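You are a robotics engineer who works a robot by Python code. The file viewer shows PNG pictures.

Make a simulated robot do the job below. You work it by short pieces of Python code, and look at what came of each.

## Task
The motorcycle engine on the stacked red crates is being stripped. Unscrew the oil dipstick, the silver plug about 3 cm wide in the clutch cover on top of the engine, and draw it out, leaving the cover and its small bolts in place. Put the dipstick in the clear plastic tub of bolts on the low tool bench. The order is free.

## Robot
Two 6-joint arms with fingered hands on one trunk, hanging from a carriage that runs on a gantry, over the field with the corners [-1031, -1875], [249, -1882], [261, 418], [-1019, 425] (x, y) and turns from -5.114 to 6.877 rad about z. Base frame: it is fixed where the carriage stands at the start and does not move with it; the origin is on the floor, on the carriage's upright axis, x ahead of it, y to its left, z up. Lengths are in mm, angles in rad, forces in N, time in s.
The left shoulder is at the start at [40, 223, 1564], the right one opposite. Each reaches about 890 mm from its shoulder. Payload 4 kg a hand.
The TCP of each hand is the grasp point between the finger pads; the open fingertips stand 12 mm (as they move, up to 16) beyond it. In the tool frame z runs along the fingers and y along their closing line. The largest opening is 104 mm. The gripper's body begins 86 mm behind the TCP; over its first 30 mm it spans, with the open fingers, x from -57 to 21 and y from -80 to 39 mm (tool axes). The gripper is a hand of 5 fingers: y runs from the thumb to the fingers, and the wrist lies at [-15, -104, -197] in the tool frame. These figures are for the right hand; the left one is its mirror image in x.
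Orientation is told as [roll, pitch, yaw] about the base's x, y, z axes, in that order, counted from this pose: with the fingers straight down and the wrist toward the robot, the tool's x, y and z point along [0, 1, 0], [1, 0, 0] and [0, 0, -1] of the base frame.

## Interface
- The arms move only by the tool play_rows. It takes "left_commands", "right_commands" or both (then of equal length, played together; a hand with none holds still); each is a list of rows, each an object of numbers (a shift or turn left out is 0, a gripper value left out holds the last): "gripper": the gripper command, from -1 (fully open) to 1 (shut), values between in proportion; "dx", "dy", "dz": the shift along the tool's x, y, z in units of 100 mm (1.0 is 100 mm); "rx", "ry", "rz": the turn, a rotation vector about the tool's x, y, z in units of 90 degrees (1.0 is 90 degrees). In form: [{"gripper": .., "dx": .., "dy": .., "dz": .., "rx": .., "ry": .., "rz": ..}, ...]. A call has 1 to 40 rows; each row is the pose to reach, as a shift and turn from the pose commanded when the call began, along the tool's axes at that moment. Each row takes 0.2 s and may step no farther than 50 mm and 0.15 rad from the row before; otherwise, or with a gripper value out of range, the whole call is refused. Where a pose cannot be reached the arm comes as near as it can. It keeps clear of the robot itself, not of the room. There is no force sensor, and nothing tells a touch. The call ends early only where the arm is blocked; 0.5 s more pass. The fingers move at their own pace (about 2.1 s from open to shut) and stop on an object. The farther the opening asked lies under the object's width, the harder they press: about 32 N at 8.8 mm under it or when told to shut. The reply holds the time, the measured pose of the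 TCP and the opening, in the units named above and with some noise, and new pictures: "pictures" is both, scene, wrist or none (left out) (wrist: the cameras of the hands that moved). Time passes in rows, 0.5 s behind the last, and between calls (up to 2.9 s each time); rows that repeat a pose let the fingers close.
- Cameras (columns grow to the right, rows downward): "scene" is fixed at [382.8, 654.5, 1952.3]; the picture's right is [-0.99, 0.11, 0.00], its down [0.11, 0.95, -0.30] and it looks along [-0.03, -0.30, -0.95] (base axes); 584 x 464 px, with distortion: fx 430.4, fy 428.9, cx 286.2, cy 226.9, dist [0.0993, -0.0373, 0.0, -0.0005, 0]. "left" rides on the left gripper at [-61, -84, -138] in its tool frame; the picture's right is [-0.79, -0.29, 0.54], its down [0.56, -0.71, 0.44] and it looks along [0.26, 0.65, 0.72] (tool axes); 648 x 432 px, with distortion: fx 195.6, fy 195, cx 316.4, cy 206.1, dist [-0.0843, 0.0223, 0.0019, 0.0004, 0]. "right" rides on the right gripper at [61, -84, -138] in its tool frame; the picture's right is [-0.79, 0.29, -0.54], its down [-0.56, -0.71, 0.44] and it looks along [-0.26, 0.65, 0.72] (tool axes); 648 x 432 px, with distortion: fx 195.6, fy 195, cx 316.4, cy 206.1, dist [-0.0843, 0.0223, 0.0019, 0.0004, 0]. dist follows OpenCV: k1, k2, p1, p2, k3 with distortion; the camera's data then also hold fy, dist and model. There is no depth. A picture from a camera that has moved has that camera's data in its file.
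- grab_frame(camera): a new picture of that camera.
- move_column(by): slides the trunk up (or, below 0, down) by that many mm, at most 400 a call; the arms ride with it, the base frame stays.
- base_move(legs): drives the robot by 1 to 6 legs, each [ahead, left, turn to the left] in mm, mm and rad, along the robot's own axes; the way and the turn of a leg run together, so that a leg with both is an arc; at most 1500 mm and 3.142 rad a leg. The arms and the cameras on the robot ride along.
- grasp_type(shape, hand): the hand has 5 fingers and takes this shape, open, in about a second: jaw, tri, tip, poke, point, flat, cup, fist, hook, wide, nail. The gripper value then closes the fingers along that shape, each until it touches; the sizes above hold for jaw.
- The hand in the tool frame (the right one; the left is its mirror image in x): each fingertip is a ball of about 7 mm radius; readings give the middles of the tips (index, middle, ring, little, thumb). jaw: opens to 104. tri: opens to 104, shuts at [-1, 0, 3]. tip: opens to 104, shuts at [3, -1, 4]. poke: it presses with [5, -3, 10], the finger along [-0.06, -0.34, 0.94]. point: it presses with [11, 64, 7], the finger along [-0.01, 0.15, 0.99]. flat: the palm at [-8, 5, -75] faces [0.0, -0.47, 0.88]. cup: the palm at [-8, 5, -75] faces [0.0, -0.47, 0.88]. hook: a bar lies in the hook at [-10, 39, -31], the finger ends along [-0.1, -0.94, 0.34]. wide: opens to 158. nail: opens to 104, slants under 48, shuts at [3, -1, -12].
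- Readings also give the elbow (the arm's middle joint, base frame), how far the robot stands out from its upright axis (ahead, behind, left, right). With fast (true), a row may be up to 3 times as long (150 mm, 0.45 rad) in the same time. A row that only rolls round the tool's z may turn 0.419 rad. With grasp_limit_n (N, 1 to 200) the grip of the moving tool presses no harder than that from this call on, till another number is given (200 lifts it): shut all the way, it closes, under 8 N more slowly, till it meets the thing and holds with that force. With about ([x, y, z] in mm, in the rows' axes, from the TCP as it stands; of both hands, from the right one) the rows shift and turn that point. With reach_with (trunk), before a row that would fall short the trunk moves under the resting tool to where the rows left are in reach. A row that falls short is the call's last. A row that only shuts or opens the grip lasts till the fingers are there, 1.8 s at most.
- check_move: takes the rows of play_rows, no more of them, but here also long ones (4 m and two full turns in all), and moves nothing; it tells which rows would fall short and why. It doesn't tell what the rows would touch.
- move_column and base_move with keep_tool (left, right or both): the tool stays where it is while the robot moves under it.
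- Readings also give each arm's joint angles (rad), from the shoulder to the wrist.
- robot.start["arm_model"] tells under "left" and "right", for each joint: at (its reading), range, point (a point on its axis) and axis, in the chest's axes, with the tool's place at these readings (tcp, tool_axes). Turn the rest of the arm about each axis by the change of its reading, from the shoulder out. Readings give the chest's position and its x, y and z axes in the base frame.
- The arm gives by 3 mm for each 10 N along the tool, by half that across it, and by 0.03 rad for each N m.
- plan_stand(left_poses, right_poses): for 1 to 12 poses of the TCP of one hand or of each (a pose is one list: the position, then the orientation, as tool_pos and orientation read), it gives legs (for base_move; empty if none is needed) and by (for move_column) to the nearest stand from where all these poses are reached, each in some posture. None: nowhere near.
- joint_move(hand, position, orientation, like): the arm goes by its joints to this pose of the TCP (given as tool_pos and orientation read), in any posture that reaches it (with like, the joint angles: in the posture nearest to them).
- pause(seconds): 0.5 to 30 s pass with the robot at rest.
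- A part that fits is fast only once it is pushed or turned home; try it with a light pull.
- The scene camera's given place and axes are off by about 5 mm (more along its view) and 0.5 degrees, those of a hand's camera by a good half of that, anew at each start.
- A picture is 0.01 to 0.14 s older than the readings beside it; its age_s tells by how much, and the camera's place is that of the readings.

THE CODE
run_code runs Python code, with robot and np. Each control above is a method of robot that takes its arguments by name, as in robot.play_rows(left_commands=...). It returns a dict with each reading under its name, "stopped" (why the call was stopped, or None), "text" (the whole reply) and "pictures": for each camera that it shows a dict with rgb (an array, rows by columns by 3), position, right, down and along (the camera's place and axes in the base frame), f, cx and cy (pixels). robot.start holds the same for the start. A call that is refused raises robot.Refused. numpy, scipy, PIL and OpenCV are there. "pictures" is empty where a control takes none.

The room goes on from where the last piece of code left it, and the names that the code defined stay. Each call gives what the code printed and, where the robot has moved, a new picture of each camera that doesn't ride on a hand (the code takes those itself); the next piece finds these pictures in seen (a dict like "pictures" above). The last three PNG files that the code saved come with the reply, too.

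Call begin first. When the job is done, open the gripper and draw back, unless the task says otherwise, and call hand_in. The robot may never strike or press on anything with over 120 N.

Request:
begin()

```text
The code runs in /workdir/runs/start0.
clock: 0.0
left_tool_pos: [328.4, 421.3, 1114.0]
left_orientation: [0.001, 0.001, 0.001]
left_opening: 103.8
left_shape: jaw
left_fingertips: [[-10.7, 58.3, 3.3], [9.4, 59.2, 4.1], [30.9, 58.9, -0.2], [55.3, 55.8, -18.1], [0.0, -59.0, 2.1]]
left_joint angles: [-0.838, 1.131, 0.0, 2.15, 0.134, -0.621, 1.019]
left_elbow: [-49.0, 533.2, 1442.8]
right_tool_pos: [621.3, 40.4, 980.4]
right_orientation: [0.0, 0.0, -0.001]
right_opening: 103.6
right_shape: jaw
right_fingertips: [[11.4, 58.2, 3.4], [-10.3, 59.0, 3.9], [-31.1, 59.4, -0.4], [-55.0, 54.8, -17.8], [0.2, -57.8, 2.4]]
right_joint angles: [0.888, -0.311, 0.0, 0.134, 2.454, 0.487, -2.436]
right_elbow: [311.3, -117.0, 1380.0]
trunk travel left (down, up): [-737.0, 63.0]
robot x, y, heading: [1.1, 2.7, 0.005]
stands out: [697.0, 122.0, 614.0, 293.0]
chest position: [-0.5, -0.3, 1563.0]
chest axes: [[1.0, 0.0, 0.0], [0.0, 1.0, 0.0], [0.0, 0.0, 1.0]]
at 0 s; pictures: scene
```

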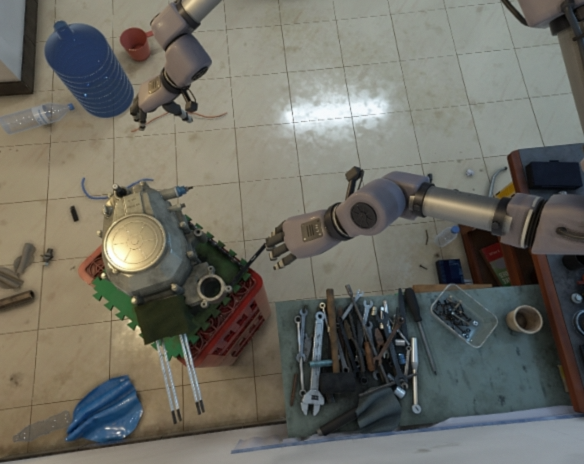

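```python
import numpy as np, cv2
from PIL import Image
np.set_printoptions(precision=3, suppress=True, linewidth=160)
print(robot.start.keys())
print(robot.start['arm_model'])
def save(p,name,scale=2,crop=None):
    a=p['rgb'] if isinstance(p,dict) else p
    if crop: a=a[crop[1]:crop[3],crop[0]:crop[2]]
    a=cv2.resize(np.ascontiguousarray(a),None,fx=scale,fy=scale,interpolation=cv2.INTER_CUBIC)
    Image.fromarray(a).save(name)
P={}
for c in ['scene','left','right']:
    r=robot.grab_frame(camera=c)
    P[c]=r['pictures'][c]
    print({k:v for k,v in P[c].items() if k!='rgb'})
save(P['scene'],'s.png',2);save(P['left'],'l.png',2);save(P['right'],'r.png',2)
print(r.keys())
```

```text
dict_keys(['stopped', 'text', 'clock', 'left_tool_pos', 'left_orientation', 'left_opening', 'left_shape', 'left_fingertips', 'left_joint angles', 'left_elbow', 'right_tool_pos', 'right_orientation', 'right_opening', 'right_shape', 'right_fingertips', 'right_joint angles', 'right_elbow', 'trunk travel left (down, up)', 'robot x, y, heading', 'stands out', 'chest position', 'chest axes', 'pictures', 'arm_model'])
{'left': {'at': [-0.83828, 1.13062, 0.0, 2.15059, 0.13509, -0.62134, 1.0191], 'range': [[-1.15192, 2.96706], [-0.40143, 2.56563], [0.0, 0.0], [0.03491, 2.51327], [-2.86234, 2.86234], [-2.00713, 2.00713], [-3.00197, 3.00197]], 'point': [[40.0, 152.3, 0.0], [40.0, 223.0, 0.0], [7.3, 316.4, -29.4], [-48.8, 534.3, -120.6], [26.7, 508.2, -186.1], [223.3, 436.9, -251.9], [256.4, 436.9, -295.8]], 'axis': [[0.0, -1.0, 0.0], [0.6688, 0.0, -0.7435], [0.0, 0.0, 0.0], [-0.6726, -0.4261, -0.605], [-0.733, 0.4957, 0.4658], [-0.6801, -0.5241, -0.5126], [-0.6018, -0.0001, 0.7986]], 'slides': [False, False, False, False, False, False, False], 'tcp': [327.7, 421.9, -449.2], 'tool_axes': [[-0.0001,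 1.0, 0.0001], [1.0, 0.0001, 0.0], [0.0, 0.0001, -1.0]]}, 'right': {'at': [0.88767, -0.31102, 0.0, 0.13456, 2.45323, 0.48695, -2.43613], 'range': [[-1.15192, 2.96706], [-0.40143, 2.56563], [0.0, 0.0], [0.03491, 2.51327], [-2.86234, 2.86234], [-2.00713, 2.00713], [-3.00197, 3.00197]], 'point': [[40.0, -152.4, 0.0], [40.0, -223.0, 0.0], [116.2, -191.4, -62.0], [313.2, -117.7, -183.3], [378.0, -86.5, -257.6], [517.0, 24.9, -385.2], [550.1, 24.9, -429.2]], 'axis': [[0.0, -1.0, 0.0], [-0.6312, 0.0, -0.7756], [0.0, 0.0, 0.0], [0.2374, -0.952, -0.1932], [0.8164, 0.3033, -0.4915], [-0.5178, 0.7613, -0.3903], [0.6019, -0.0001, -0.7986]], 'slides': [False, False, False, False, False, False, False], 'tcp': [621.5, 39.8, -582.5], 'tool_axes': [[0.0001, 1.0, -0.0001], [1.0, -0.0001, 0.0001], [0.0001, -0.0001, -1.0]]}}
{'position': array([ 382.8,  654.5, 1952.3]), 'right': array([-0.994,  0.114,  0.   ]), 'down': array([ 0.108,  0.947, -0.304]), 'along': array([-0.035, -0.302, -0.953]), 'f': 430.4, 'cx': 286.2, 'cy': 226.9, 'fy': 428.9, 'dist': array([ 0.099, -0.037,  0.   , -0.001,  0.   ]), 'model': 'radial', 'age_s': 0.043}
{'position': array([ 241.6,  361.6, 1251.1]), 'right': array([-0.29 , -0.787, -0.544]), 'down': array([-0.705,  0.56 , -0.435]), 'along': array([ 0.647,  0.257, -0.718]), 'f': 195.6, 'cx': 316.4, 'cy': 206.1, 'fy': 195.0, 'dist': array([-0.084,  0.022,  0.002,  0.   ,  0.   ]), 'model': 'radial', 'age_s': 0.04}
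{'position': array([ 537.8,  100.9, 1120. ]), 'right': array([ 0.29 , -0.788,  0.543]), 'down': array([-0.705, -0.56 , -0.436]), 'along': array([ 0.647, -0.256, -0.718]), 'f': 195.6, 'cx': 316.4, 'cy': 206.1, 'fy': 195.0, 'dist': array([-0.084,  0.022,  0.002,  0.   ,  0.   ]), 'model': 'radial', 'age_s': 0.043}
dict_keys(['stopped', 'text', 'taken', 'pictures'])
at 0 s; pictures: s.png, l.png, r.png
```

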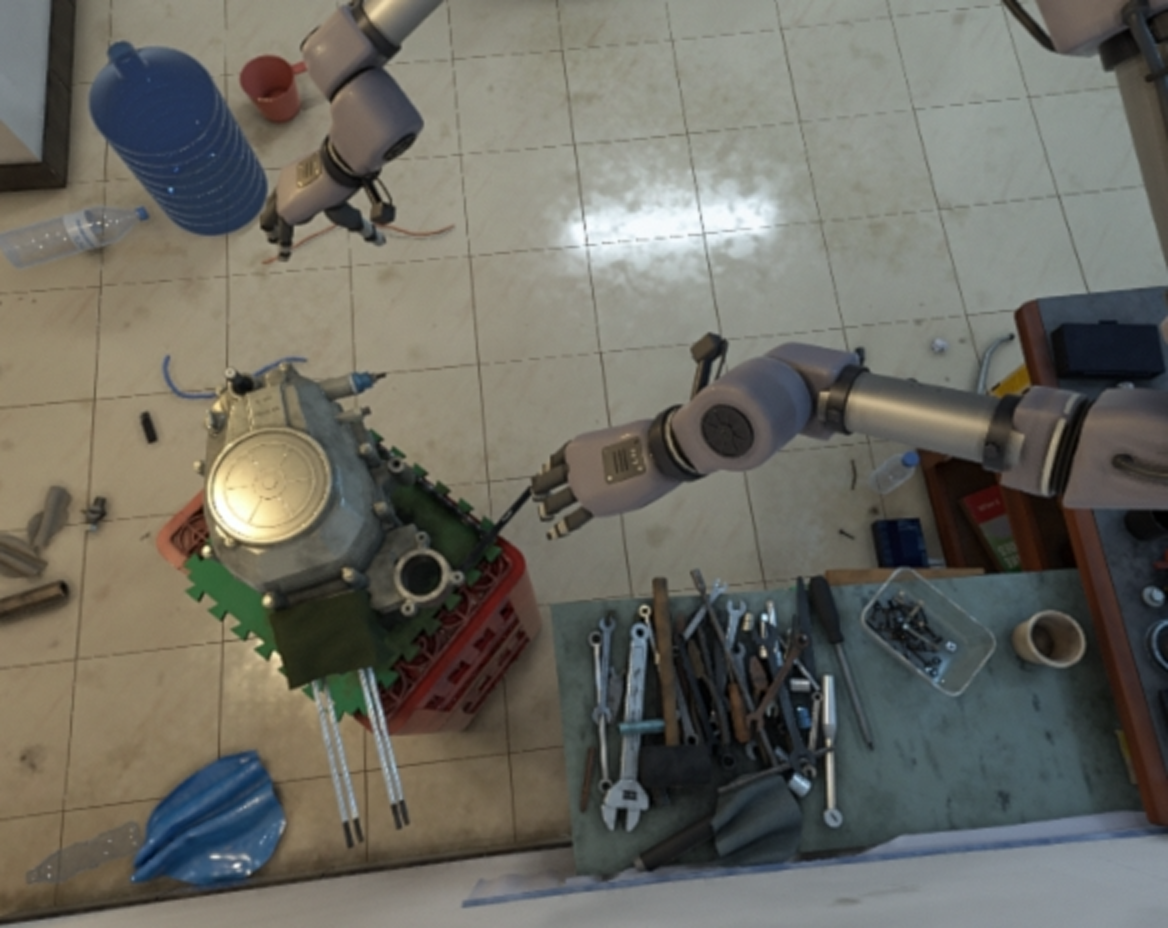

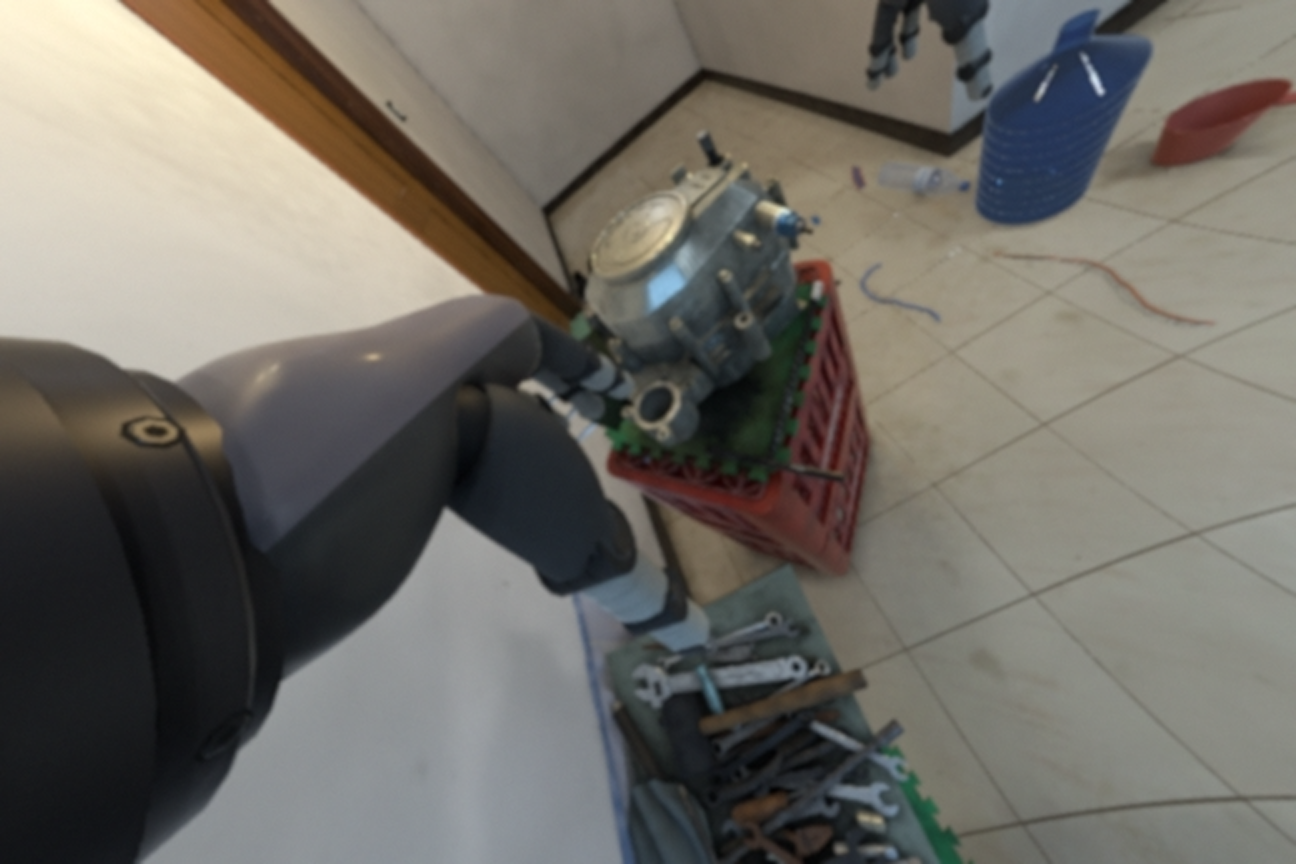

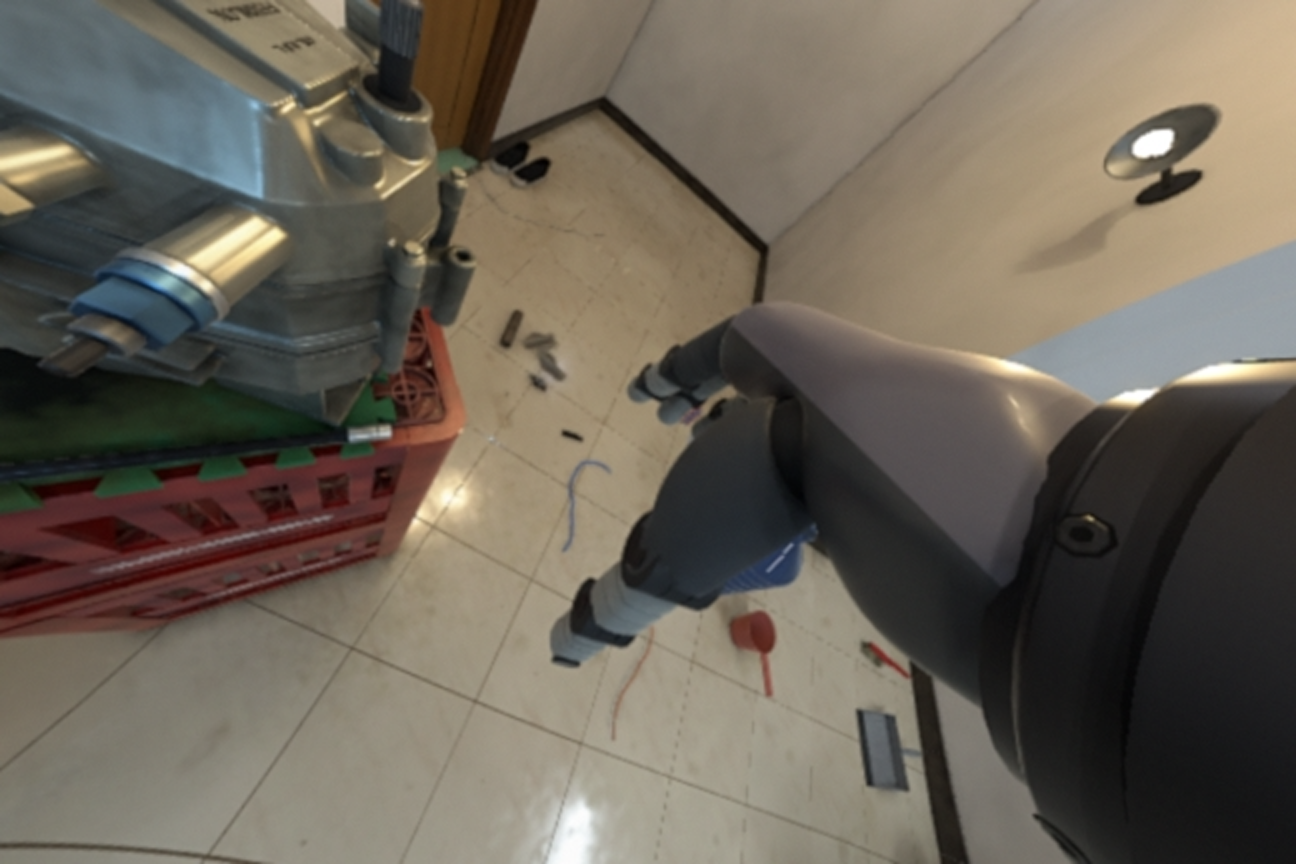

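```python
save(P['scene'],'s.png',6,(70,160,270,340));save(P['left'],'l.png',6,(270,50,450,240));save(P['right'],'r.png',5,(0,0,260,240))
```

```text
at 0 s; pictures: s.png, l.png, r.png
```

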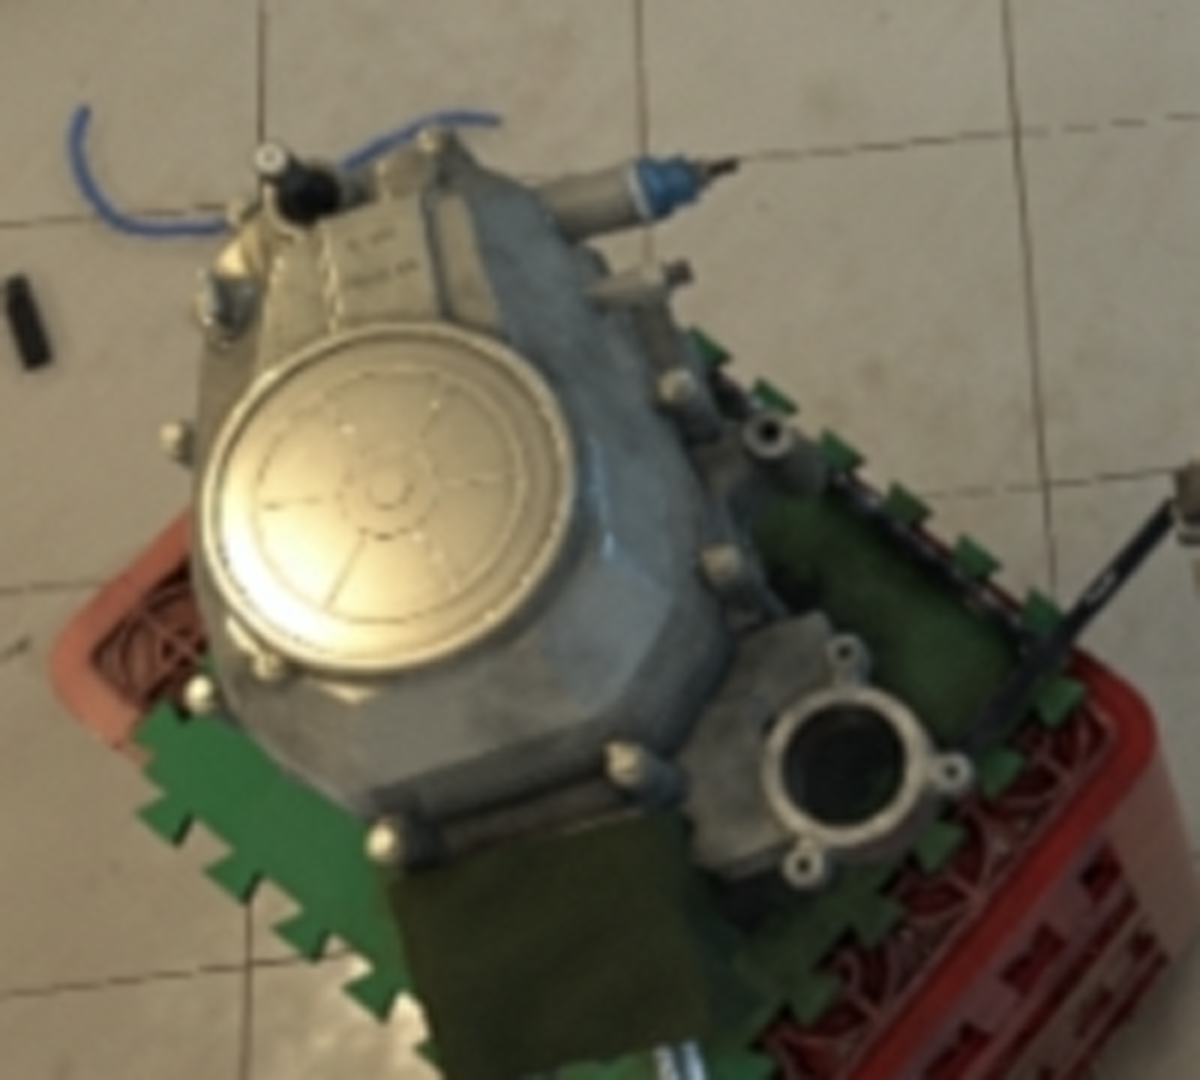

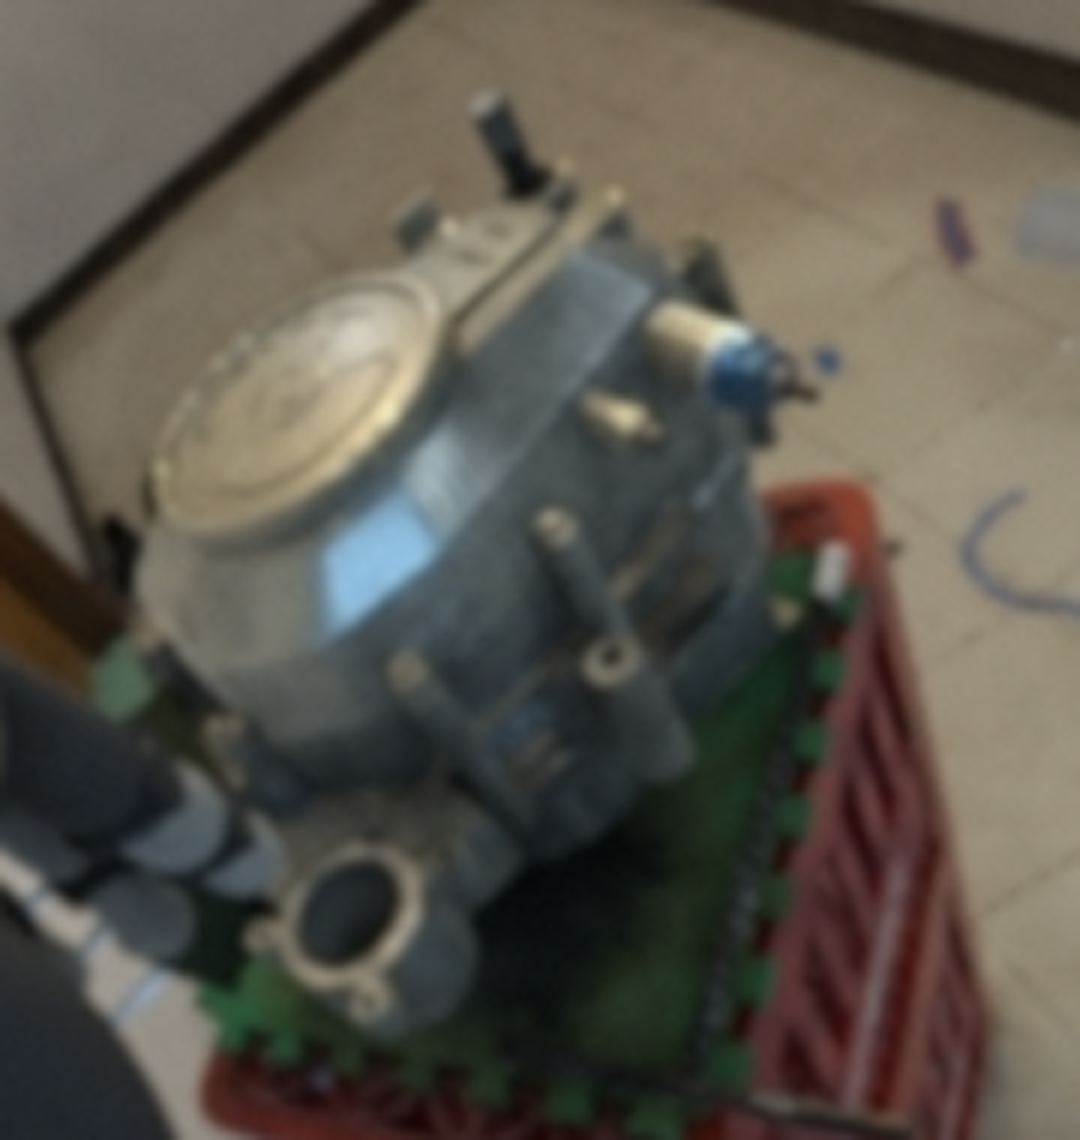

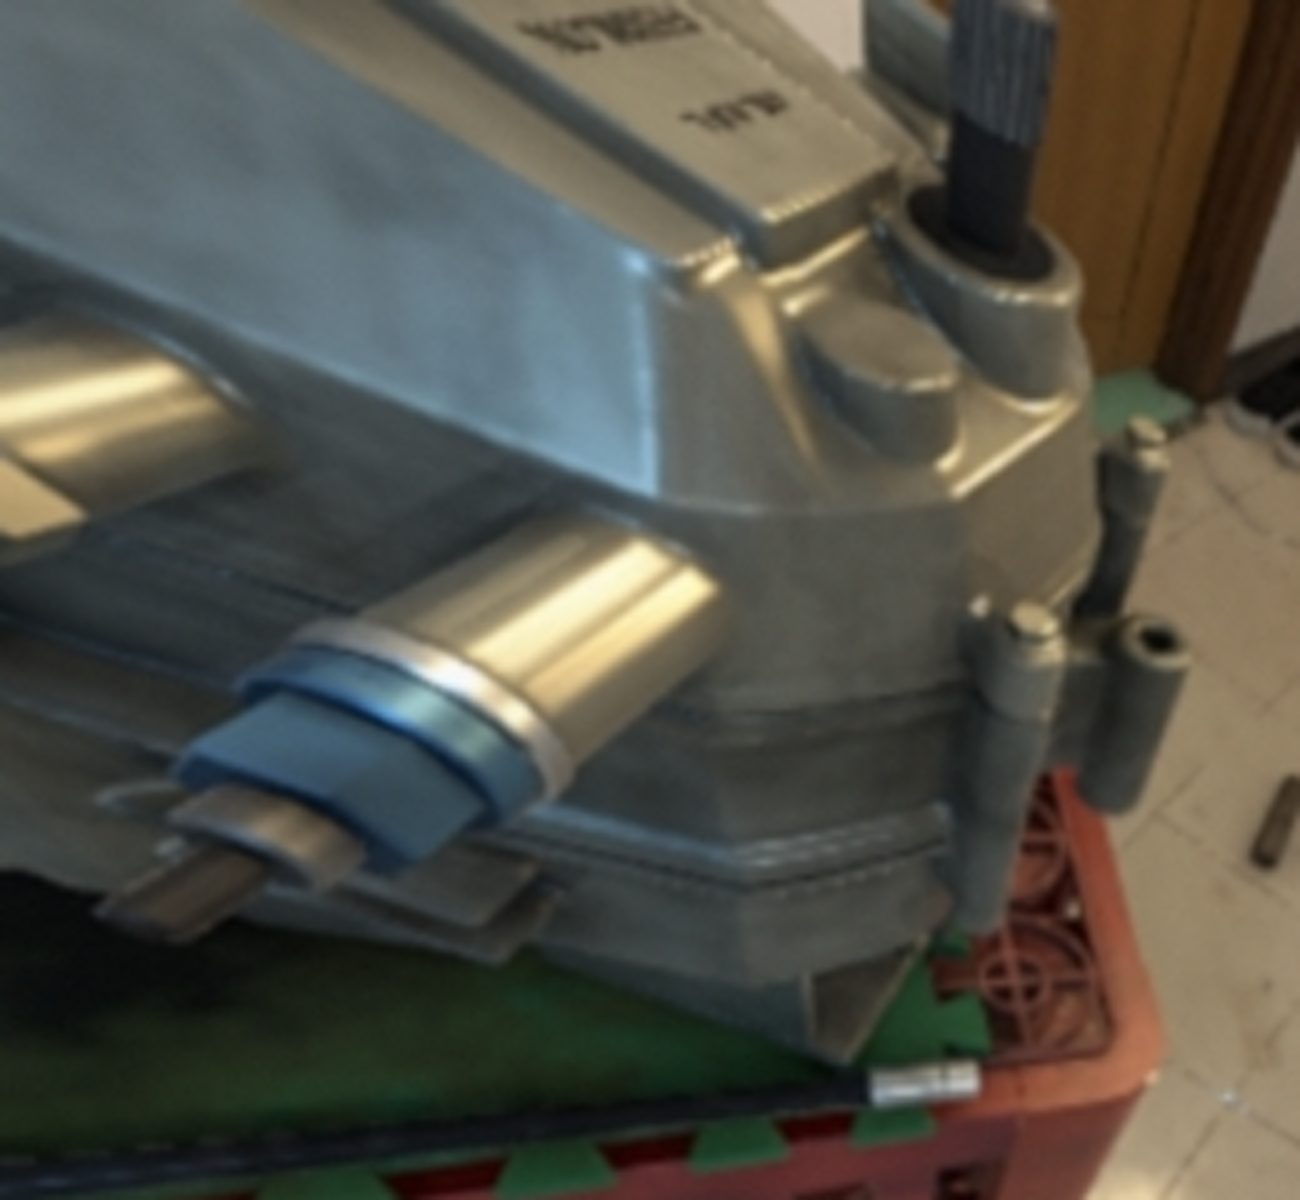

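```python
from scipy.spatial.transform import Rotation as Rot
def K(p): return np.array([[p['f'],0,p['cx']],[0,p.get('fy',p['f']),p['cy']],[0,0,1.]])
def ray(p,uv):
    x=cv2.undistortPointsIter(np.array([[uv]],float),K(p),np.array(p['dist'],float),None,None,(3,100,1e-9))[0,0]
    d=np.array(p['right'])*x[0]+np.array(p['down'])*x[1]+np.array(p['along'])
    return np.array(p['position'],float),d/np.linalg.norm(d)
def tri(obs):
    A=np.zeros((3,3));b=np.zeros(3);rs=[ray(p,uv) for p,uv in obs]
    for o,d in rs:
        M=np.eye(3)-np.outer(d,d);A+=M;b+=M@o
    X=np.linalg.solve(A,b)
    return X,[round(float(np.linalg.norm(np.cross(X-o,d))),1) for o,d in rs]
def proj(p,X):
    X=np.atleast_2d(X)-np.array(p['position'])
    c=np.stack([X@np.array(p['right']),X@np.array(p['down']),X@np.array(p['along'])],1)
    return cv2.projectPoints(c,np.zeros(3),np.zeros(3),K(p),np.array(p['dist'],float))[0][:,0]
def atz(p,uv,z):
    o,d=ray(p,uv);return o+d*(z-o[2])/d[2]
def cz(u,v,s,x0,y0): return (x0+(u+.5)/s-.5,y0+(v+.5)/s-.5)
S=lambda u,v:(P['scene'],cz(u,v,6,70,160));L=lambda u,v:(P['left'],cz(u,v,6,270,50));R_=lambda u,v:(P['right'],cz(u,v,5,0,0))
print('plug',tri([S(225,305),L(415,222)]))
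print('shaft top',tri([S(270,158),L(487,103)]))
print('shaft base',tri([S(308,200),L(525,185),R_(985,255)]))
print('blue tip',tri([S(735,165),L(812,393),R_(135,925)]))
print('disc',tri([S(390,490),L(300,405)]))
print('ring',tri([S(845,765),L(348,910)]))
print('bolt',tri([S(432,142),R_(1035,620)]))
```

```text
plug (array([ 752.218,  269.335, 1007.914]), [0.0, 0.0])
shaft top (array([ 723.014,  227.787, 1041.269]), [2.1, 2.1])
shaft base (array([ 722.169,  228.622, 1002.388]), [2.1, 2.4, 3.3])
blue tip (array([566.656, 212.987, 960.761]), [1.9, 2.2, 0.8])
disc (array([ 690.727,  352.527, 1009.468]), [1.4, 1.4])
ring (array([545.786, 454.863, 904.667]), [0.4, 0.4])
bolt (array([688.668, 187.005, 959.408]), [0.5, 0.5])
at 0 s; pictures: none, as the robot has not moved
```

```python
R0=np.array([[0,1,0],[1,0,0],[0,0,-1.]]).T
def o2R(o): return Rot.from_euler('xyz',o).as_matrix()@R0
def R2o(R): return Rot.from_matrix(R@R0.T).as_euler('xyz')
ST=dict(robot.start)
def upd(r):
    for k,v in r.items():
        if k not in('pictures',): ST[k]=v
    if r.get('stopped'): print('STOPPED:',r['stopped'])
    return r
def pose(h): return np.array(ST[h+'_tool_pos'],float),o2R(ST[h+'_orientation'])
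def show(h='right'):
    print(h,'t',ST['clock'],ST[h+'_tool_pos'],ST[h+'_orientation'],'open',ST[h+'_opening'],'q',ST[h+'_joint angles'],'elb',ST[h+'_elbow'],'chest',ST['chest position'],ST['robot x, y, heading'])
AM=robot.start['arm_model']
def fk(h,q,chest=None,axes=None,allpts=False):
    m=AM[h];Rr=np.eye(3);t=np.zeros(3);pts=[]
    for i in range(7):
        a=np.array(m['axis'][i]);p=np.array(m['point'][i]);pts.append(Rr@p+t)
        if np.linalg.norm(a)<.5: continue
        Ri=Rot.from_rotvec(a/np.linalg.norm(a)*(q[i]-m['at'][i])).as_matrix()
        t=t+Rr@(p-Ri@p);Rr=Rr@Ri
    X=Rr@np.array(m['tcp'])+t;Rt=Rr@np.array(m['tool_axes']).T
    c=np.array(ST['chest position'] if chest is None else chest,float);A=np.array(ST['chest axes'] if axes is None else axes,float).T
    if allpts: return c+A@X,A@Rt,[c+A@p for p in pts]
    return c+A@X,A@Rt
from scipy.optimize import least_squares
IDX=[0,1,3,4,5,6]
def ik(h,X,R,q0,chest=None,axes=None):
    rg=np.array(AM[h]['range'])[IDX]
    def f(v):
        q=np.zeros(7);q[IDX]=v;x,r=fk(h,q,chest,axes)
        return np.r_[x-X,200*Rot.from_matrix(r@R.T).as_rotvec()]
    s=least_squares(f,np.clip(np.array(q0)[IDX],rg[:,0]+1e-4,rg[:,1]-1e-4),bounds=(rg[:,0],rg[:,1]),max_nfev=60)
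    q=np.zeros(7);q[IDX]=s.x;return q,np.linalg.norm(s.fun)
print(fk('right',ST['right_joint angles']),pose('right'))
sc=P['scene']
print('wall floor',atz(sc,(200,436),0),atz(sc,(50,456),0))
print('bench corner',tri([(sc,(275,302)),(P['left'],(395,283))]))
print('wrench jaw',tri([(sc,(313,402)),(P['left'],(326,341))]))
print('hammer end',tri([(sc,(330,289)),(P['left'],(431,339))]))
for z in (200,300,400,500): print(z,atz(sc,(464,315),z))
```

```text
(array([620.933,  39.573, 980.523]), array([[ 0.001,  1.   , -0.   ],
       [ 1.   , -0.001,  0.   ],
       [ 0.   , -0.   , -1.   ]])) (array([621.3,  40.4, 980.4]), array([[ 0.001,  1.   ,  0.   ],
       [ 1.   , -0.001,  0.   ],
       [ 0.   ,  0.   , -1.   ]]))
wall floor [758.59  880.302   0.   ] [1339.87   871.821   -0.   ]
bench corner (array([395.995, 460.821, 548.659]), [1.2, 1.2])
wrench jaw (array([320.283, 763.829, 566.296]), [4.8, 4.8])
hammer end (array([221.249, 444.85 , 593.7  ]), [1.7, 1.7])
200 [-335.682  542.898  200.   ]
300 [-294.68   549.267  300.   ]
400 [-253.677  555.636  400.   ]
500 [-212.675  562.005  500.   ]
at 0 s; pictures: none, as the robot has not moved
```

```python
CMD={h:pose(h) for h in('left','right')}
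def mkrows(h,poses,grip=None,base=None):
    p0,Rc=CMD[h] if base is None else base
    rows=[]
    for i,(p,R) in enumerate(poses):
        d=Rc.T@(np.array(p)-p0)/100;rv=Rot.from_matrix(Rc.T@R).as_rotvec()/(np.pi/2)
        row=dict(dx=float(d[0]),dy=float(d[1]),dz=float(d[2]),rx=float(rv[0]),ry=float(rv[1]),rz=float(rv[2]))
        if grip is not None: row['gripper']=float(grip[i] if hasattr(grip,'__len__') else grip)
        rows.append(row)
    return rows
def interp(a,b,step=30,ang=0.1):
    rv=Rot.from_matrix(b[1]@a[1].T).as_rotvec()
    n=int(max(1,np.ceil(np.linalg.norm(np.array(b[0])-a[0])/step),np.ceil(np.linalg.norm(rv)/ang)))
    return [(a[0]+(np.array(b[0])-a[0])*k/n,Rot.from_rotvec(rv*k/n).as_matrix()@a[1]) for k in range(1,n+1)]
def play(h,poses,grip=None,**kw):
    r=None
    for i in range(0,len(poses),40):
        ch=poses[i:i+40];g=grip[i:i+40] if hasattr(grip,'__len__') else grip
        r=upd(robot.play_rows(**{h+'_commands':mkrows(h,ch,g)},**kw))
        CMD[h]=(np.array(ch[-1][0],float),ch[-1][1])
        e=np.linalg.norm(pose(h)[0]-CMD[h][0]);ea=np.linalg.norm(Rot.from_matrix(pose(h)[1]@CMD[h][1].T).as_rotvec())
        if r.get('stopped') or e>8 or ea>0.06:
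            print('DEVIATION',e,ea,r['text']);
            if r.get('stopped'): CMD[h]=pose(h)
            break
    return r
def goto(h,p,R=None,step=30,ang=0.1,grip=None,**kw):
    R=CMD[h][1] if R is None else R
    return play(h,interp(CMD[h],(np.array(p,float),R),step,ang),grip,**kw)
def chk(h,p,R=None):
    R=CMD[h][1] if R is None else R
    r=robot.check_move(**{h+'_commands':mkrows(h,interp(CMD[h],(np.array(p,float),R),45,.14))});print(r['text'])
def sync():
    for h in CMD: CMD[h]=pose(h)
def grab(c): return robot.grab_frame(camera=c)['pictures'][c]
chk('right',[600,20,1170])
r=goto('right',[600,20,1170]);show()
print(r['text'])
```

```text
right hand would fall short: row 1, 2, 3, 4, 5 (row 1: joint 3 at its end (1 is at the shoulder); short by 33.0 mm and 0.0 rad; no clear posture reaches the last pose from here; it does with the tool turned by [0.524, 0.0, 0.0] rad about the base axes; with reach_with the robot looks for a place from which the rows are in reach)
right fingertips at the last pose, as now bent (base frame): [[658.0, 30.0, 1168.0], [659.0, 9.0, 1167.0], [659.0, -12.0, 1171.0], [655.0, -36.0, 1189.0], [541.0, 19.0, 1169.0]]
DEVIATION 186.8347130487266 0.0 clock: 0.7
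left_tool_pos: [328.2, 421.3, 1113.9]
left_orientation: [0.001, 0.001, 0.001]
left_opening: 103.8
left_shape: jaw
left_fingertips: [[-10.7, 58.3, 3.3], [9.4, 59.2, 4.1], [30.9, 58.9, -0.2], [55.3, 55.8, -18.1], [0.0, -59.0, 2.1]]
left_joint angles: [-0.838, 1.131, 0.0, 2.15, 0.136, -0.621, 1.019]
left_elbow: [-49.0, 533.2, 1442.8]
right_tool_pos: [621.3, 39.4, 985.4]
right_orientation: [0.0, 0.0, -0.001]
right_opening: 103.6
right_shape: jaw
right_fingertips: [[11.4, 58.2, 3.4], [-10.3, 59.0, 3.9], [-31.1, 59.4, -0.4], [-55.0, 54.8, -17.8], [0.2, -57.8, 2.4]]
right_joint angles: [0.948, -0.316, 0.0, 0.037, 2.412, 0.461, -2.37]
right_elbow: [322.8, -116.1, 1396.0]
right hand out of reach, approached as far as the arm can: row 1 (row 1: joint 3 at its end (1 is at the shoulder); short by 21.0 mm and 0.0 rad)
right joints allow a turn about the tool's z of: [0.175, 0.0]
trunk travel left (down, up): [-737.0, 63.0]
robot x, y, heading: [1.1, 2.7, 0.005]
stands out: [697.0, 122.0, 614.0, 293.0]
chest position: [-0.6, -0.3, 1563.0]
chest axes: [[1.0, 0.0, -0.0002], [0.0, 1.0, 0.0], [0.0002, 0.0, 1.0]]
right t 0.7 [621.3, 39.4, 985.4] [0.0, 0.0, -0.001] open 103.6 q [0.948, -0.316, 0.0, 0.037, 2.412, 0.461, -2.37] elb [322.8, -116.1, 1396.0] chest [-0.6, -0.3, 1563.0] [1.1, 2.7, 0.005]
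clock: 0.7
left_tool_pos: [328.2, 421.3, 1113.9]
left_orientation: [0.001, 0.001, 0.001]
left_opening: 103.8
left_shape: jaw
left_fingertips: [[-10.7, 58.3, 3.3], [9.4, 59.2, 4.1], [30.9, 58.9, -0.2], [55.3, 55.8, -18.1], [0.0, -59.0, 2.1]]
left_joint angles: [-0.838, 1.131, 0.0, 2.15, 0.136, -0.621, 1.019]
left_elbow: [-49.0, 533.2, 1442.8]
right_tool_pos: [621.3, 39.4, 985.4]
right_orientation: [0.0, 0.0, -0.001]
right_opening: 103.6
right_shape: jaw
right_fingertips: [[11.4, 58.2, 3.4], [-10.3, 59.0, 3.9], [-31.1, 59.4, -0.4], [-55.0, 54.8, -17.8], [0.2, -57.8, 2.4]]
right_joint angles: [0.948, -0.316, 0.0, 0.037, 2.412, 0.461, -2.37]
right_elbow: [322.8, -116.1, 1396.0]
right hand out of reach, approached as far as the arm can: row 1 (row 1: joint 3 at its end (1 is at the shoulder); short by 21.0 mm and 0.0 rad)
right joints allow a turn about the tool's z of: [0.175, 0.0]
trunk travel left (down, up): [-737.0, 63.0]
robot x, y, heading: [1.1, 2.7, 0.005]
stands out: [697.0, 122.0, 614.0, 293.0]
chest position: [-0.6, -0.3, 1563.0]
chest axes: [[1.0, 0.0, -0.0002], [0.0, 1.0, 0.0], [0.0002, 0.0, 1.0]]
at 1 s; pictures: scene
```

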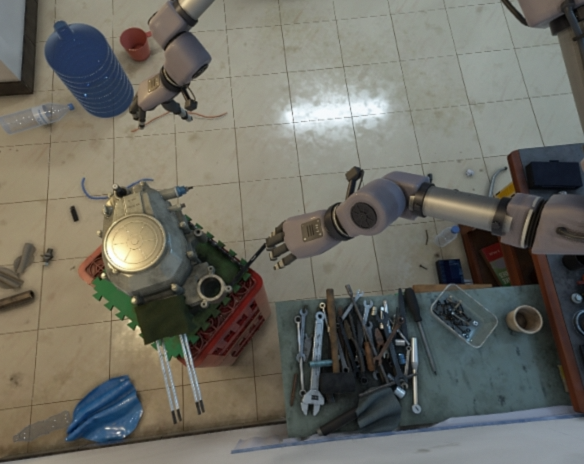

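```python
sync()
rng=np.random.default_rng(0)
def allik(h,X,R,chest=None,axes=None,n=25):
    rg=np.array(AM[h]['range']);sol=[]
    for _ in range(n):
        q,e=ik(h,np.array(X,float),R,rng.uniform(rg[:,0],rg[:,1]+1e-9),chest,axes)
        if e<0.5 and not any(np.abs(q-s).max()<.05 for s in sol): sol.append(q)
    return sol
import time
t=time.time()
for h,X in(('right',[621,40,980]),('right',[520,-50,1150]),('right',[450,-200,1170]),('left',[328,421,1114]),('left',[550,270,1170])):
    print(h,X)
    for q in allik(h,X,R0): print('   ',q)
print(time.time()-t)
```

```text
right [621, 40, 980]
    [ 0.876 -0.311  0.     0.156  2.462  0.494 -2.45 ]
right [520, -50, 1150]
right [450, -200, 1170]
    [ 0.026 -0.342  0.     2.118 -0.278 -1.473 -0.176]
left [328, 421, 1114]
    [-1.084  1.504  0.     2.05  -0.34  -0.493  1.805]
    [-0.827  1.118  0.     2.154  0.15  -0.631  0.995]
    [-0.792  1.641  0.     2.063 -2.862  0.499 -1.747]
left [550, 270, 1170]
    [ 0.277 -0.001  0.     1.814 -0.001 -1.445 -0.   ]
2.9640798568725586
at 1 s; pictures: none, as the robot has not moved
```

```python
MD={}
for h in AM:
    m=AM[h];ax=np.array(m['axis'],float)[IDX];ax/=np.linalg.norm(ax,axis=1)[:,None]
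    Ks=np.array([[[0,-a[2],a[1]],[a[2],0,-a[0]],[-a[1],a[0],0]] for a in ax])
    U,_,Vt=np.linalg.svd(np.array(m['tool_axes']).T)
    MD[h]=dict(ax=ax,pt=np.array(m['point'],float)[IDX],at=np.array(m['at'])[IDX],K=Ks,K2=Ks@Ks,tcp=np.array(m['tcp']),T=U@Vt,rg=np.array(m['range'])[IDX])
I3=np.eye(3)
def fkj(h,v):
    m=MD[h];Rr=I3;t=np.zeros(3);A=np.zeros((6,3));Pp=np.zeros((6,3));d=v-m['at']
    Ri=I3+np.sin(d)[:,None,None]*m['K']+(1-np.cos(d))[:,None,None]*m['K2']
    for i in range(6):
        p=m['pt'][i];A[i]=Rr@m['ax'][i];Pp[i]=Rr@p+t
        Rr=Rr@Ri[i];t=Pp[i]-Rr@p
    X=Rr@m['tcp']+t
    return X,Rr@m['T'],np.r_[np.cross(A,X-Pp).T,200*A.T],Pp
def ikf(h,X,R,v,it=40):
    rg=MD[h]['rg'];v=np.array(v,float)
    for k in range(it):
        x,r,J,_=fkj(h,v);e=np.r_[X-x,200*cv2.Rodrigues(R@r.T)[0].ravel()];n=np.linalg.norm(e)
        if n<.05:break
        dv=J.T@np.linalg.solve(J@J.T+np.eye(6)*(1+n*2),e);s=np.abs(dv).max()
        if s>.5:dv*=.5/s
        v=np.clip(v+dv,rg[:,0],rg[:,1])
    return v,n
def tochest(X,R,stand):
    A=Rot.from_euler('z',stand[3]).as_matrix();return A.T@(np.array(X,float)-np.array(stand[:3])),A.T@R
def allf(h,X,R,stand,n=20):
    X,R=tochest(X,R,stand);rg=MD[h]['rg'];sol=[]
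    for _ in range(n):
        v,e=ikf(h,X,R,rng.uniform(rg[:,0],rg[:,1]))
        if e<.3 and not any(np.abs(v-s).max()<.05 for s in sol): sol.append(v)
    return sol
def stand(): return np.r_[ST['chest position'],ST['robot x, y, heading'][2]]
for X in([330,-420,1114],[450,-300,1150],[400,-350,1200]):
    print(X,allf('right',X,R0,stand()))
print(robot.check_move(right_commands=mkrows('right',interp(CMD['right'],(np.array([450,-300,1000.]),R0),45)))['text'])
```

```text
[330, -420, 1114] [array([-0.825,  1.113,  2.156,  0.149, -0.637,  0.994]), array([-1.087,  1.507,  2.052, -0.343, -0.498,  1.815])]
[450, -300, 1150] [array([-0.041,  0.148,  2.121,  0.113, -1.429,  0.082]), array([-0.037,  0.671,  1.986, -2.608,  1.233, -2.868])]
[400, -350, 1200] [array([-0.245,  0.624,  2.355,  0.381, -1.38 ,  0.438]), array([-0.932,  1.845,  2.277, -0.01 , -0.711,  1.856]), array([-0.234,  1.207,  2.124, -2.361,  1.006, -2.515])]
right hand would fall short: row 1, 2, 3, 4, 5, 6, 7, 8, 9 (row 1: joint 3 at its end (1 is at the shoulder); short by 41.0 mm and 0.0 rad; another posture of the arm reaches the last pose; with reach_with the robot looks for a place from which the rows are in reach)
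right fingertips at the last pose, as now bent (base frame): [[509.0, -289.0, 999.0], [510.0, -310.0, 999.0], [510.0, -331.0, 1003.0], [506.0, -355.0, 1021.0], [392.0, -300.0, 1001.0]]
at 1 s; pictures: scene
```

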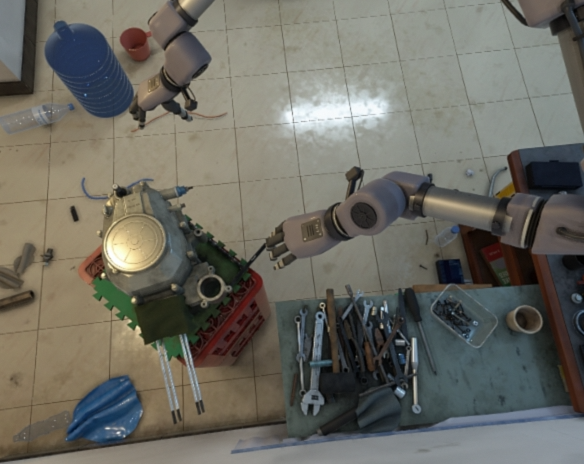

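```python
r=upd(robot.base_move(legs=[[0,-280,0]]));sync();show()
r=upd(robot.joint_move(hand='right',position=[330,-690,1130],orientation=[0,0,0],like=[-0.825,1.113,0,2.156,0.149,-0.637,0.994]));sync();show();print(r['text'])
```

```text
right t 2.8 [622.1, -238.8, 988.0] [0.0, 0.0, -0.001] open 103.6 q [0.948, -0.316, 0.0, 0.038, 2.414, 0.461, -2.372] elb [321.8, -393.8, 1397.2] chest [-0.5, -278.2, 1563.5] [-0.1, -274.7, -0.004]
Traceback (most recent call last):
  File "code8", line 3, in <module>
    r=upd(robot.joint_move(hand='right',position=[330,-690,1130],orientation=[0,0,0],like=[-0.825,1.113,0,2.156,0.149,-0.637,0.994]));sync();show();print(r['text'])
          ~~~~~~~~~~~~~~~~^^^^^^^^^^^^^^^^^^^^^^^^^^^^^^^^^^^^^^^^^^^^^^^^^^^^^^^^^^^^^^^^^^^^^^^^^^^^^^^^^^^^^^^^^^^^^^^^^^^^^^^^^^
Refused: it found no way there; nothing moved
at 3 s; pictures: scene
```

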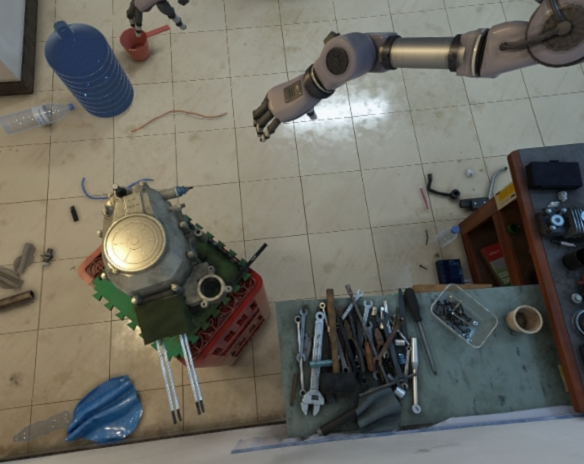

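```python
def q6(h): return np.array(ST[h+'_joint angles'])[IDX]
def q7(v): q=np.zeros(7);q[IDX]=v;return q
qa=q6('right')
for qb in (np.array([0.4,0.3,1.4,2.414,0.8,-2.372]),np.array([0.5,0.2,1.2,0.1,-0.7,0.1])):
  for s in np.linspace(0,1,7):
    v=qa+(qb-qa)*s;X,R=fk('right',q7(v));print(v,X,R2o(R))
  print()
```

```text
[ 0.948 -0.316  0.038  2.414  0.461 -2.372] [ 620.761 -238.007  987.022] [0.    0.    0.001]
[ 0.857 -0.213  0.265  2.414  0.518 -2.372] [ 668.945 -325.188  990.726] [-0.038 -0.088 -0.14 ]
[ 0.765 -0.111  0.492  2.414  0.574 -2.372] [ 699.53  -420.58  1004.498] [-0.082 -0.188 -0.264]
[ 0.674 -0.008  0.719  2.414  0.631 -2.372] [ 712.961 -515.909 1030.645] [-0.13  -0.3   -0.364]
[ 0.583  0.095  0.946  2.414  0.687 -2.372] [ 711.38  -603.164 1069.997] [-0.181 -0.423 -0.437]
[ 0.491  0.197  1.173  2.414  0.744 -2.372] [ 697.933 -675.379 1121.546] [-0.235 -0.554 -0.479]
[ 0.4    0.3    1.4    2.414  0.8   -2.372] [ 675.963 -727.298 1182.486] [-0.296 -0.689 -0.482]

[ 0.948 -0.316  0.038  2.414  0.461 -2.372] [ 620.761 -238.007  987.022] [0.    0.    0.001]
[ 0.873 -0.23   0.232  2.028  0.268 -1.96 ] [ 706.375 -306.527 1014.573] [ 0.089 -0.332 -0.098]
[ 0.799 -0.144  0.425  1.643  0.074 -1.548] [ 754.912 -368.713 1052.   ] [ 0.194 -0.56  -0.103]
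[ 0.724 -0.058  0.619  1.257 -0.119 -1.136] [ 769.419 -427.631 1081.752] [ 0.237 -0.65  -0.027]
[ 0.649  0.028  0.813  0.871 -0.313 -0.724] [ 759.756 -493.593 1099.642] [ 0.204 -0.6    0.055]
[ 0.575  0.114  1.006  0.486 -0.506 -0.312] [ 735.057 -574.326 1116.911] [ 0.125 -0.466  0.034]
[ 0.5  0.2  1.2  0.1 -0.7  0.1] [ 699.783 -666.576 1151.836] [ 0.009 -0.363 -0.14 ]
at 3 s; pictures: none, as the robot has not moved
```

```python
def jm(h,v):
    X,R=fk(h,q7(v))
    r=upd(robot.joint_move(hand=h,position=[float(x) for x in X],orientation=[float(x) for x in R2o(R)],like=[float(x) for x in q7(v)]));sync();show(h);return r
qb=np.array([0.5,0.2,1.2,0.1,-0.7,0.1])
for s in (0.5,1):
    try: jm('right',qa+(qb-qa)*s)
    except robot.Refused as e: print(s,e)
```

```text
right t 4.8 [770.1, -427.5, 1081.6] [0.238, -0.65, -0.024] open 103.7 q [0.719, -0.059, 0.0, 0.628, 1.23, -0.124, -1.11] elb [291.3, -479.3, 1324.0] chest [0.4, -278.4, 1562.7] [0.4, -276.6, -0.0]
right t 7.5 [700.1, -666.2, 1151.6] [0.007, -0.367, -0.139] open 103.7 q [0.501, 0.201, 0.0, 1.196, 0.101, -0.693, 0.098] elb [229.6, -569.8, 1281.0] chest [0.4, -278.4, 1562.7] [0.4, -276.6, -0.0]
at 7 s; pictures: scene
```

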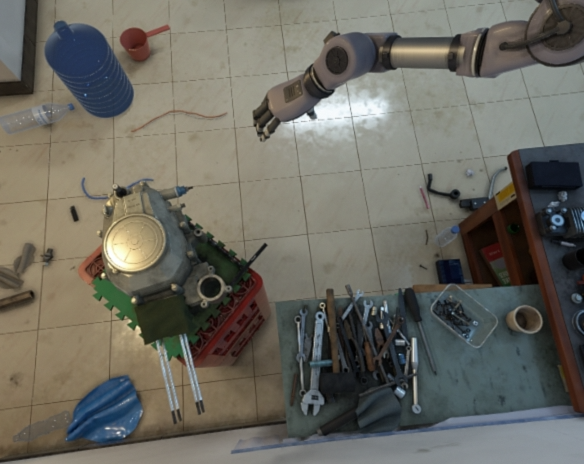

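```python
goto('right',[400,-690,1150],R0);show()
goto('left',[420,100,1170],R0);show('left')
r=upd(robot.base_move(legs=[[230,230,0]]));sync();show('left')
p=grab('left');save(p,'l.png',2);P['l1']=p
```

```text
right t 10.2 [399.4, -689.0, 1148.7] [0.001, 0.004, 0.001] open 103.7 q [-0.391, 0.859, 0.0, 2.161, 0.473, -1.014, 0.518] elb [-18.6, -763.6, 1341.1] chest [0.4, -278.5, 1562.7] [0.4, -276.6, -0.0]
left t 12.2 [421.9, 100.5, 1171.9] [0.001, 0.001, 0.001] open 103.7 q [-0.216, 0.649, 0.0, 2.201, 0.426, -1.258, 0.384] elb [11.9, 153.4, 1287.4] chest [0.4, -278.4, 1562.7] [0.4, -276.6, -0.0]
left t 14.5 [649.7, 334.2, 1171.0] [0.001, 0.001, -0.001] open 103.7 q [-0.222, 0.654, 0.0, 2.201, 0.428, -1.253, 0.387] elb [241.1, 388.9, 1290.8] chest [229.3, -45.0, 1562.8] [227.4, -42.9, -0.001]
at 15 s; pictures: scene, l.png
```

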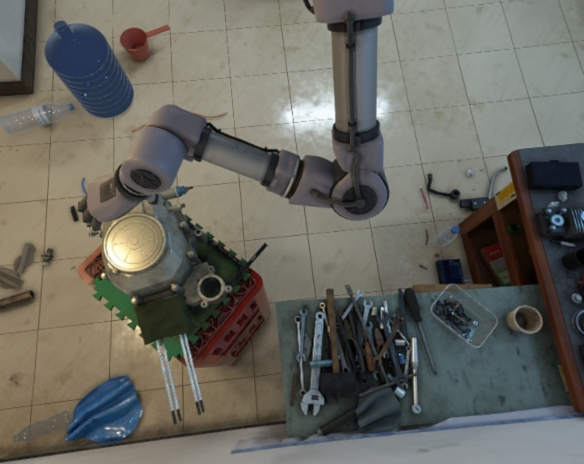

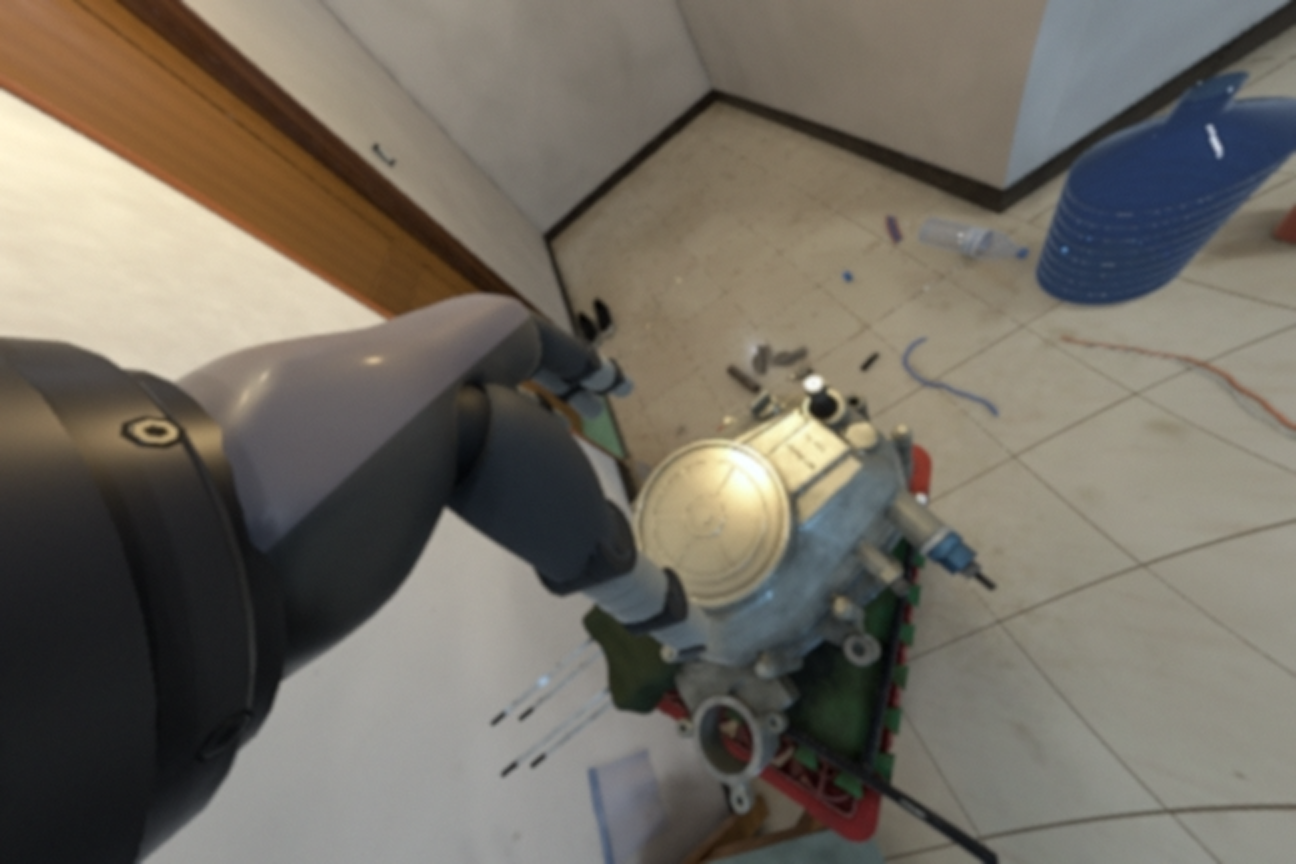

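```python
goto('left',[860,330,1170],R0);show('left')
P['l2']=grab('left')
goto('left',[900,330,1080],R0);show('left')
p=grab('left');save(p,'l.png',2);P['l3']=p
def zoom(p,X,name,half=50,s=10):
    u,v=proj(p,X)[0];x0=int(max(0,u-half));y0=int(max(0,v-half));save(p,name,s,(x0,y0,x0+2*half,y0+2*half));print(name,'x0,y0,s',x0,y0,s);return x0,y0
PL=np.array([752,269,1008.])
zoom(P['l2'],PL,'z1.png');zoom(P['l3'],PL,'z2.png')
```

```text
left t 17.2 [859.6, 328.9, 1169.2] [0.001, 0.001, -0.001] open 103.7 q [0.508, 0.248, 0.0, 1.422, 0.255, -1.288, -0.038] elb [456.3, 264.7, 1285.9] chest [229.6, -44.7, 1562.8] [227.8, -42.5, -0.001]
left t 18.5 [899.7, 329.8, 1079.7] [-0.001, 0.002, -0.001] open 103.7 q [0.644, 0.188, 0.0, 0.925, 0.236, -0.937, -0.141] elb [498.3, 242.0, 1313.8] chest [229.5, -44.6, 1562.8] [227.8, -42.5, -0.001]
z1.png x0,y0,s 417 287 10
z2.png x0,y0,s 487 385 10
at 18 s; pictures: scene, l.png, z1.png, z2.png
```

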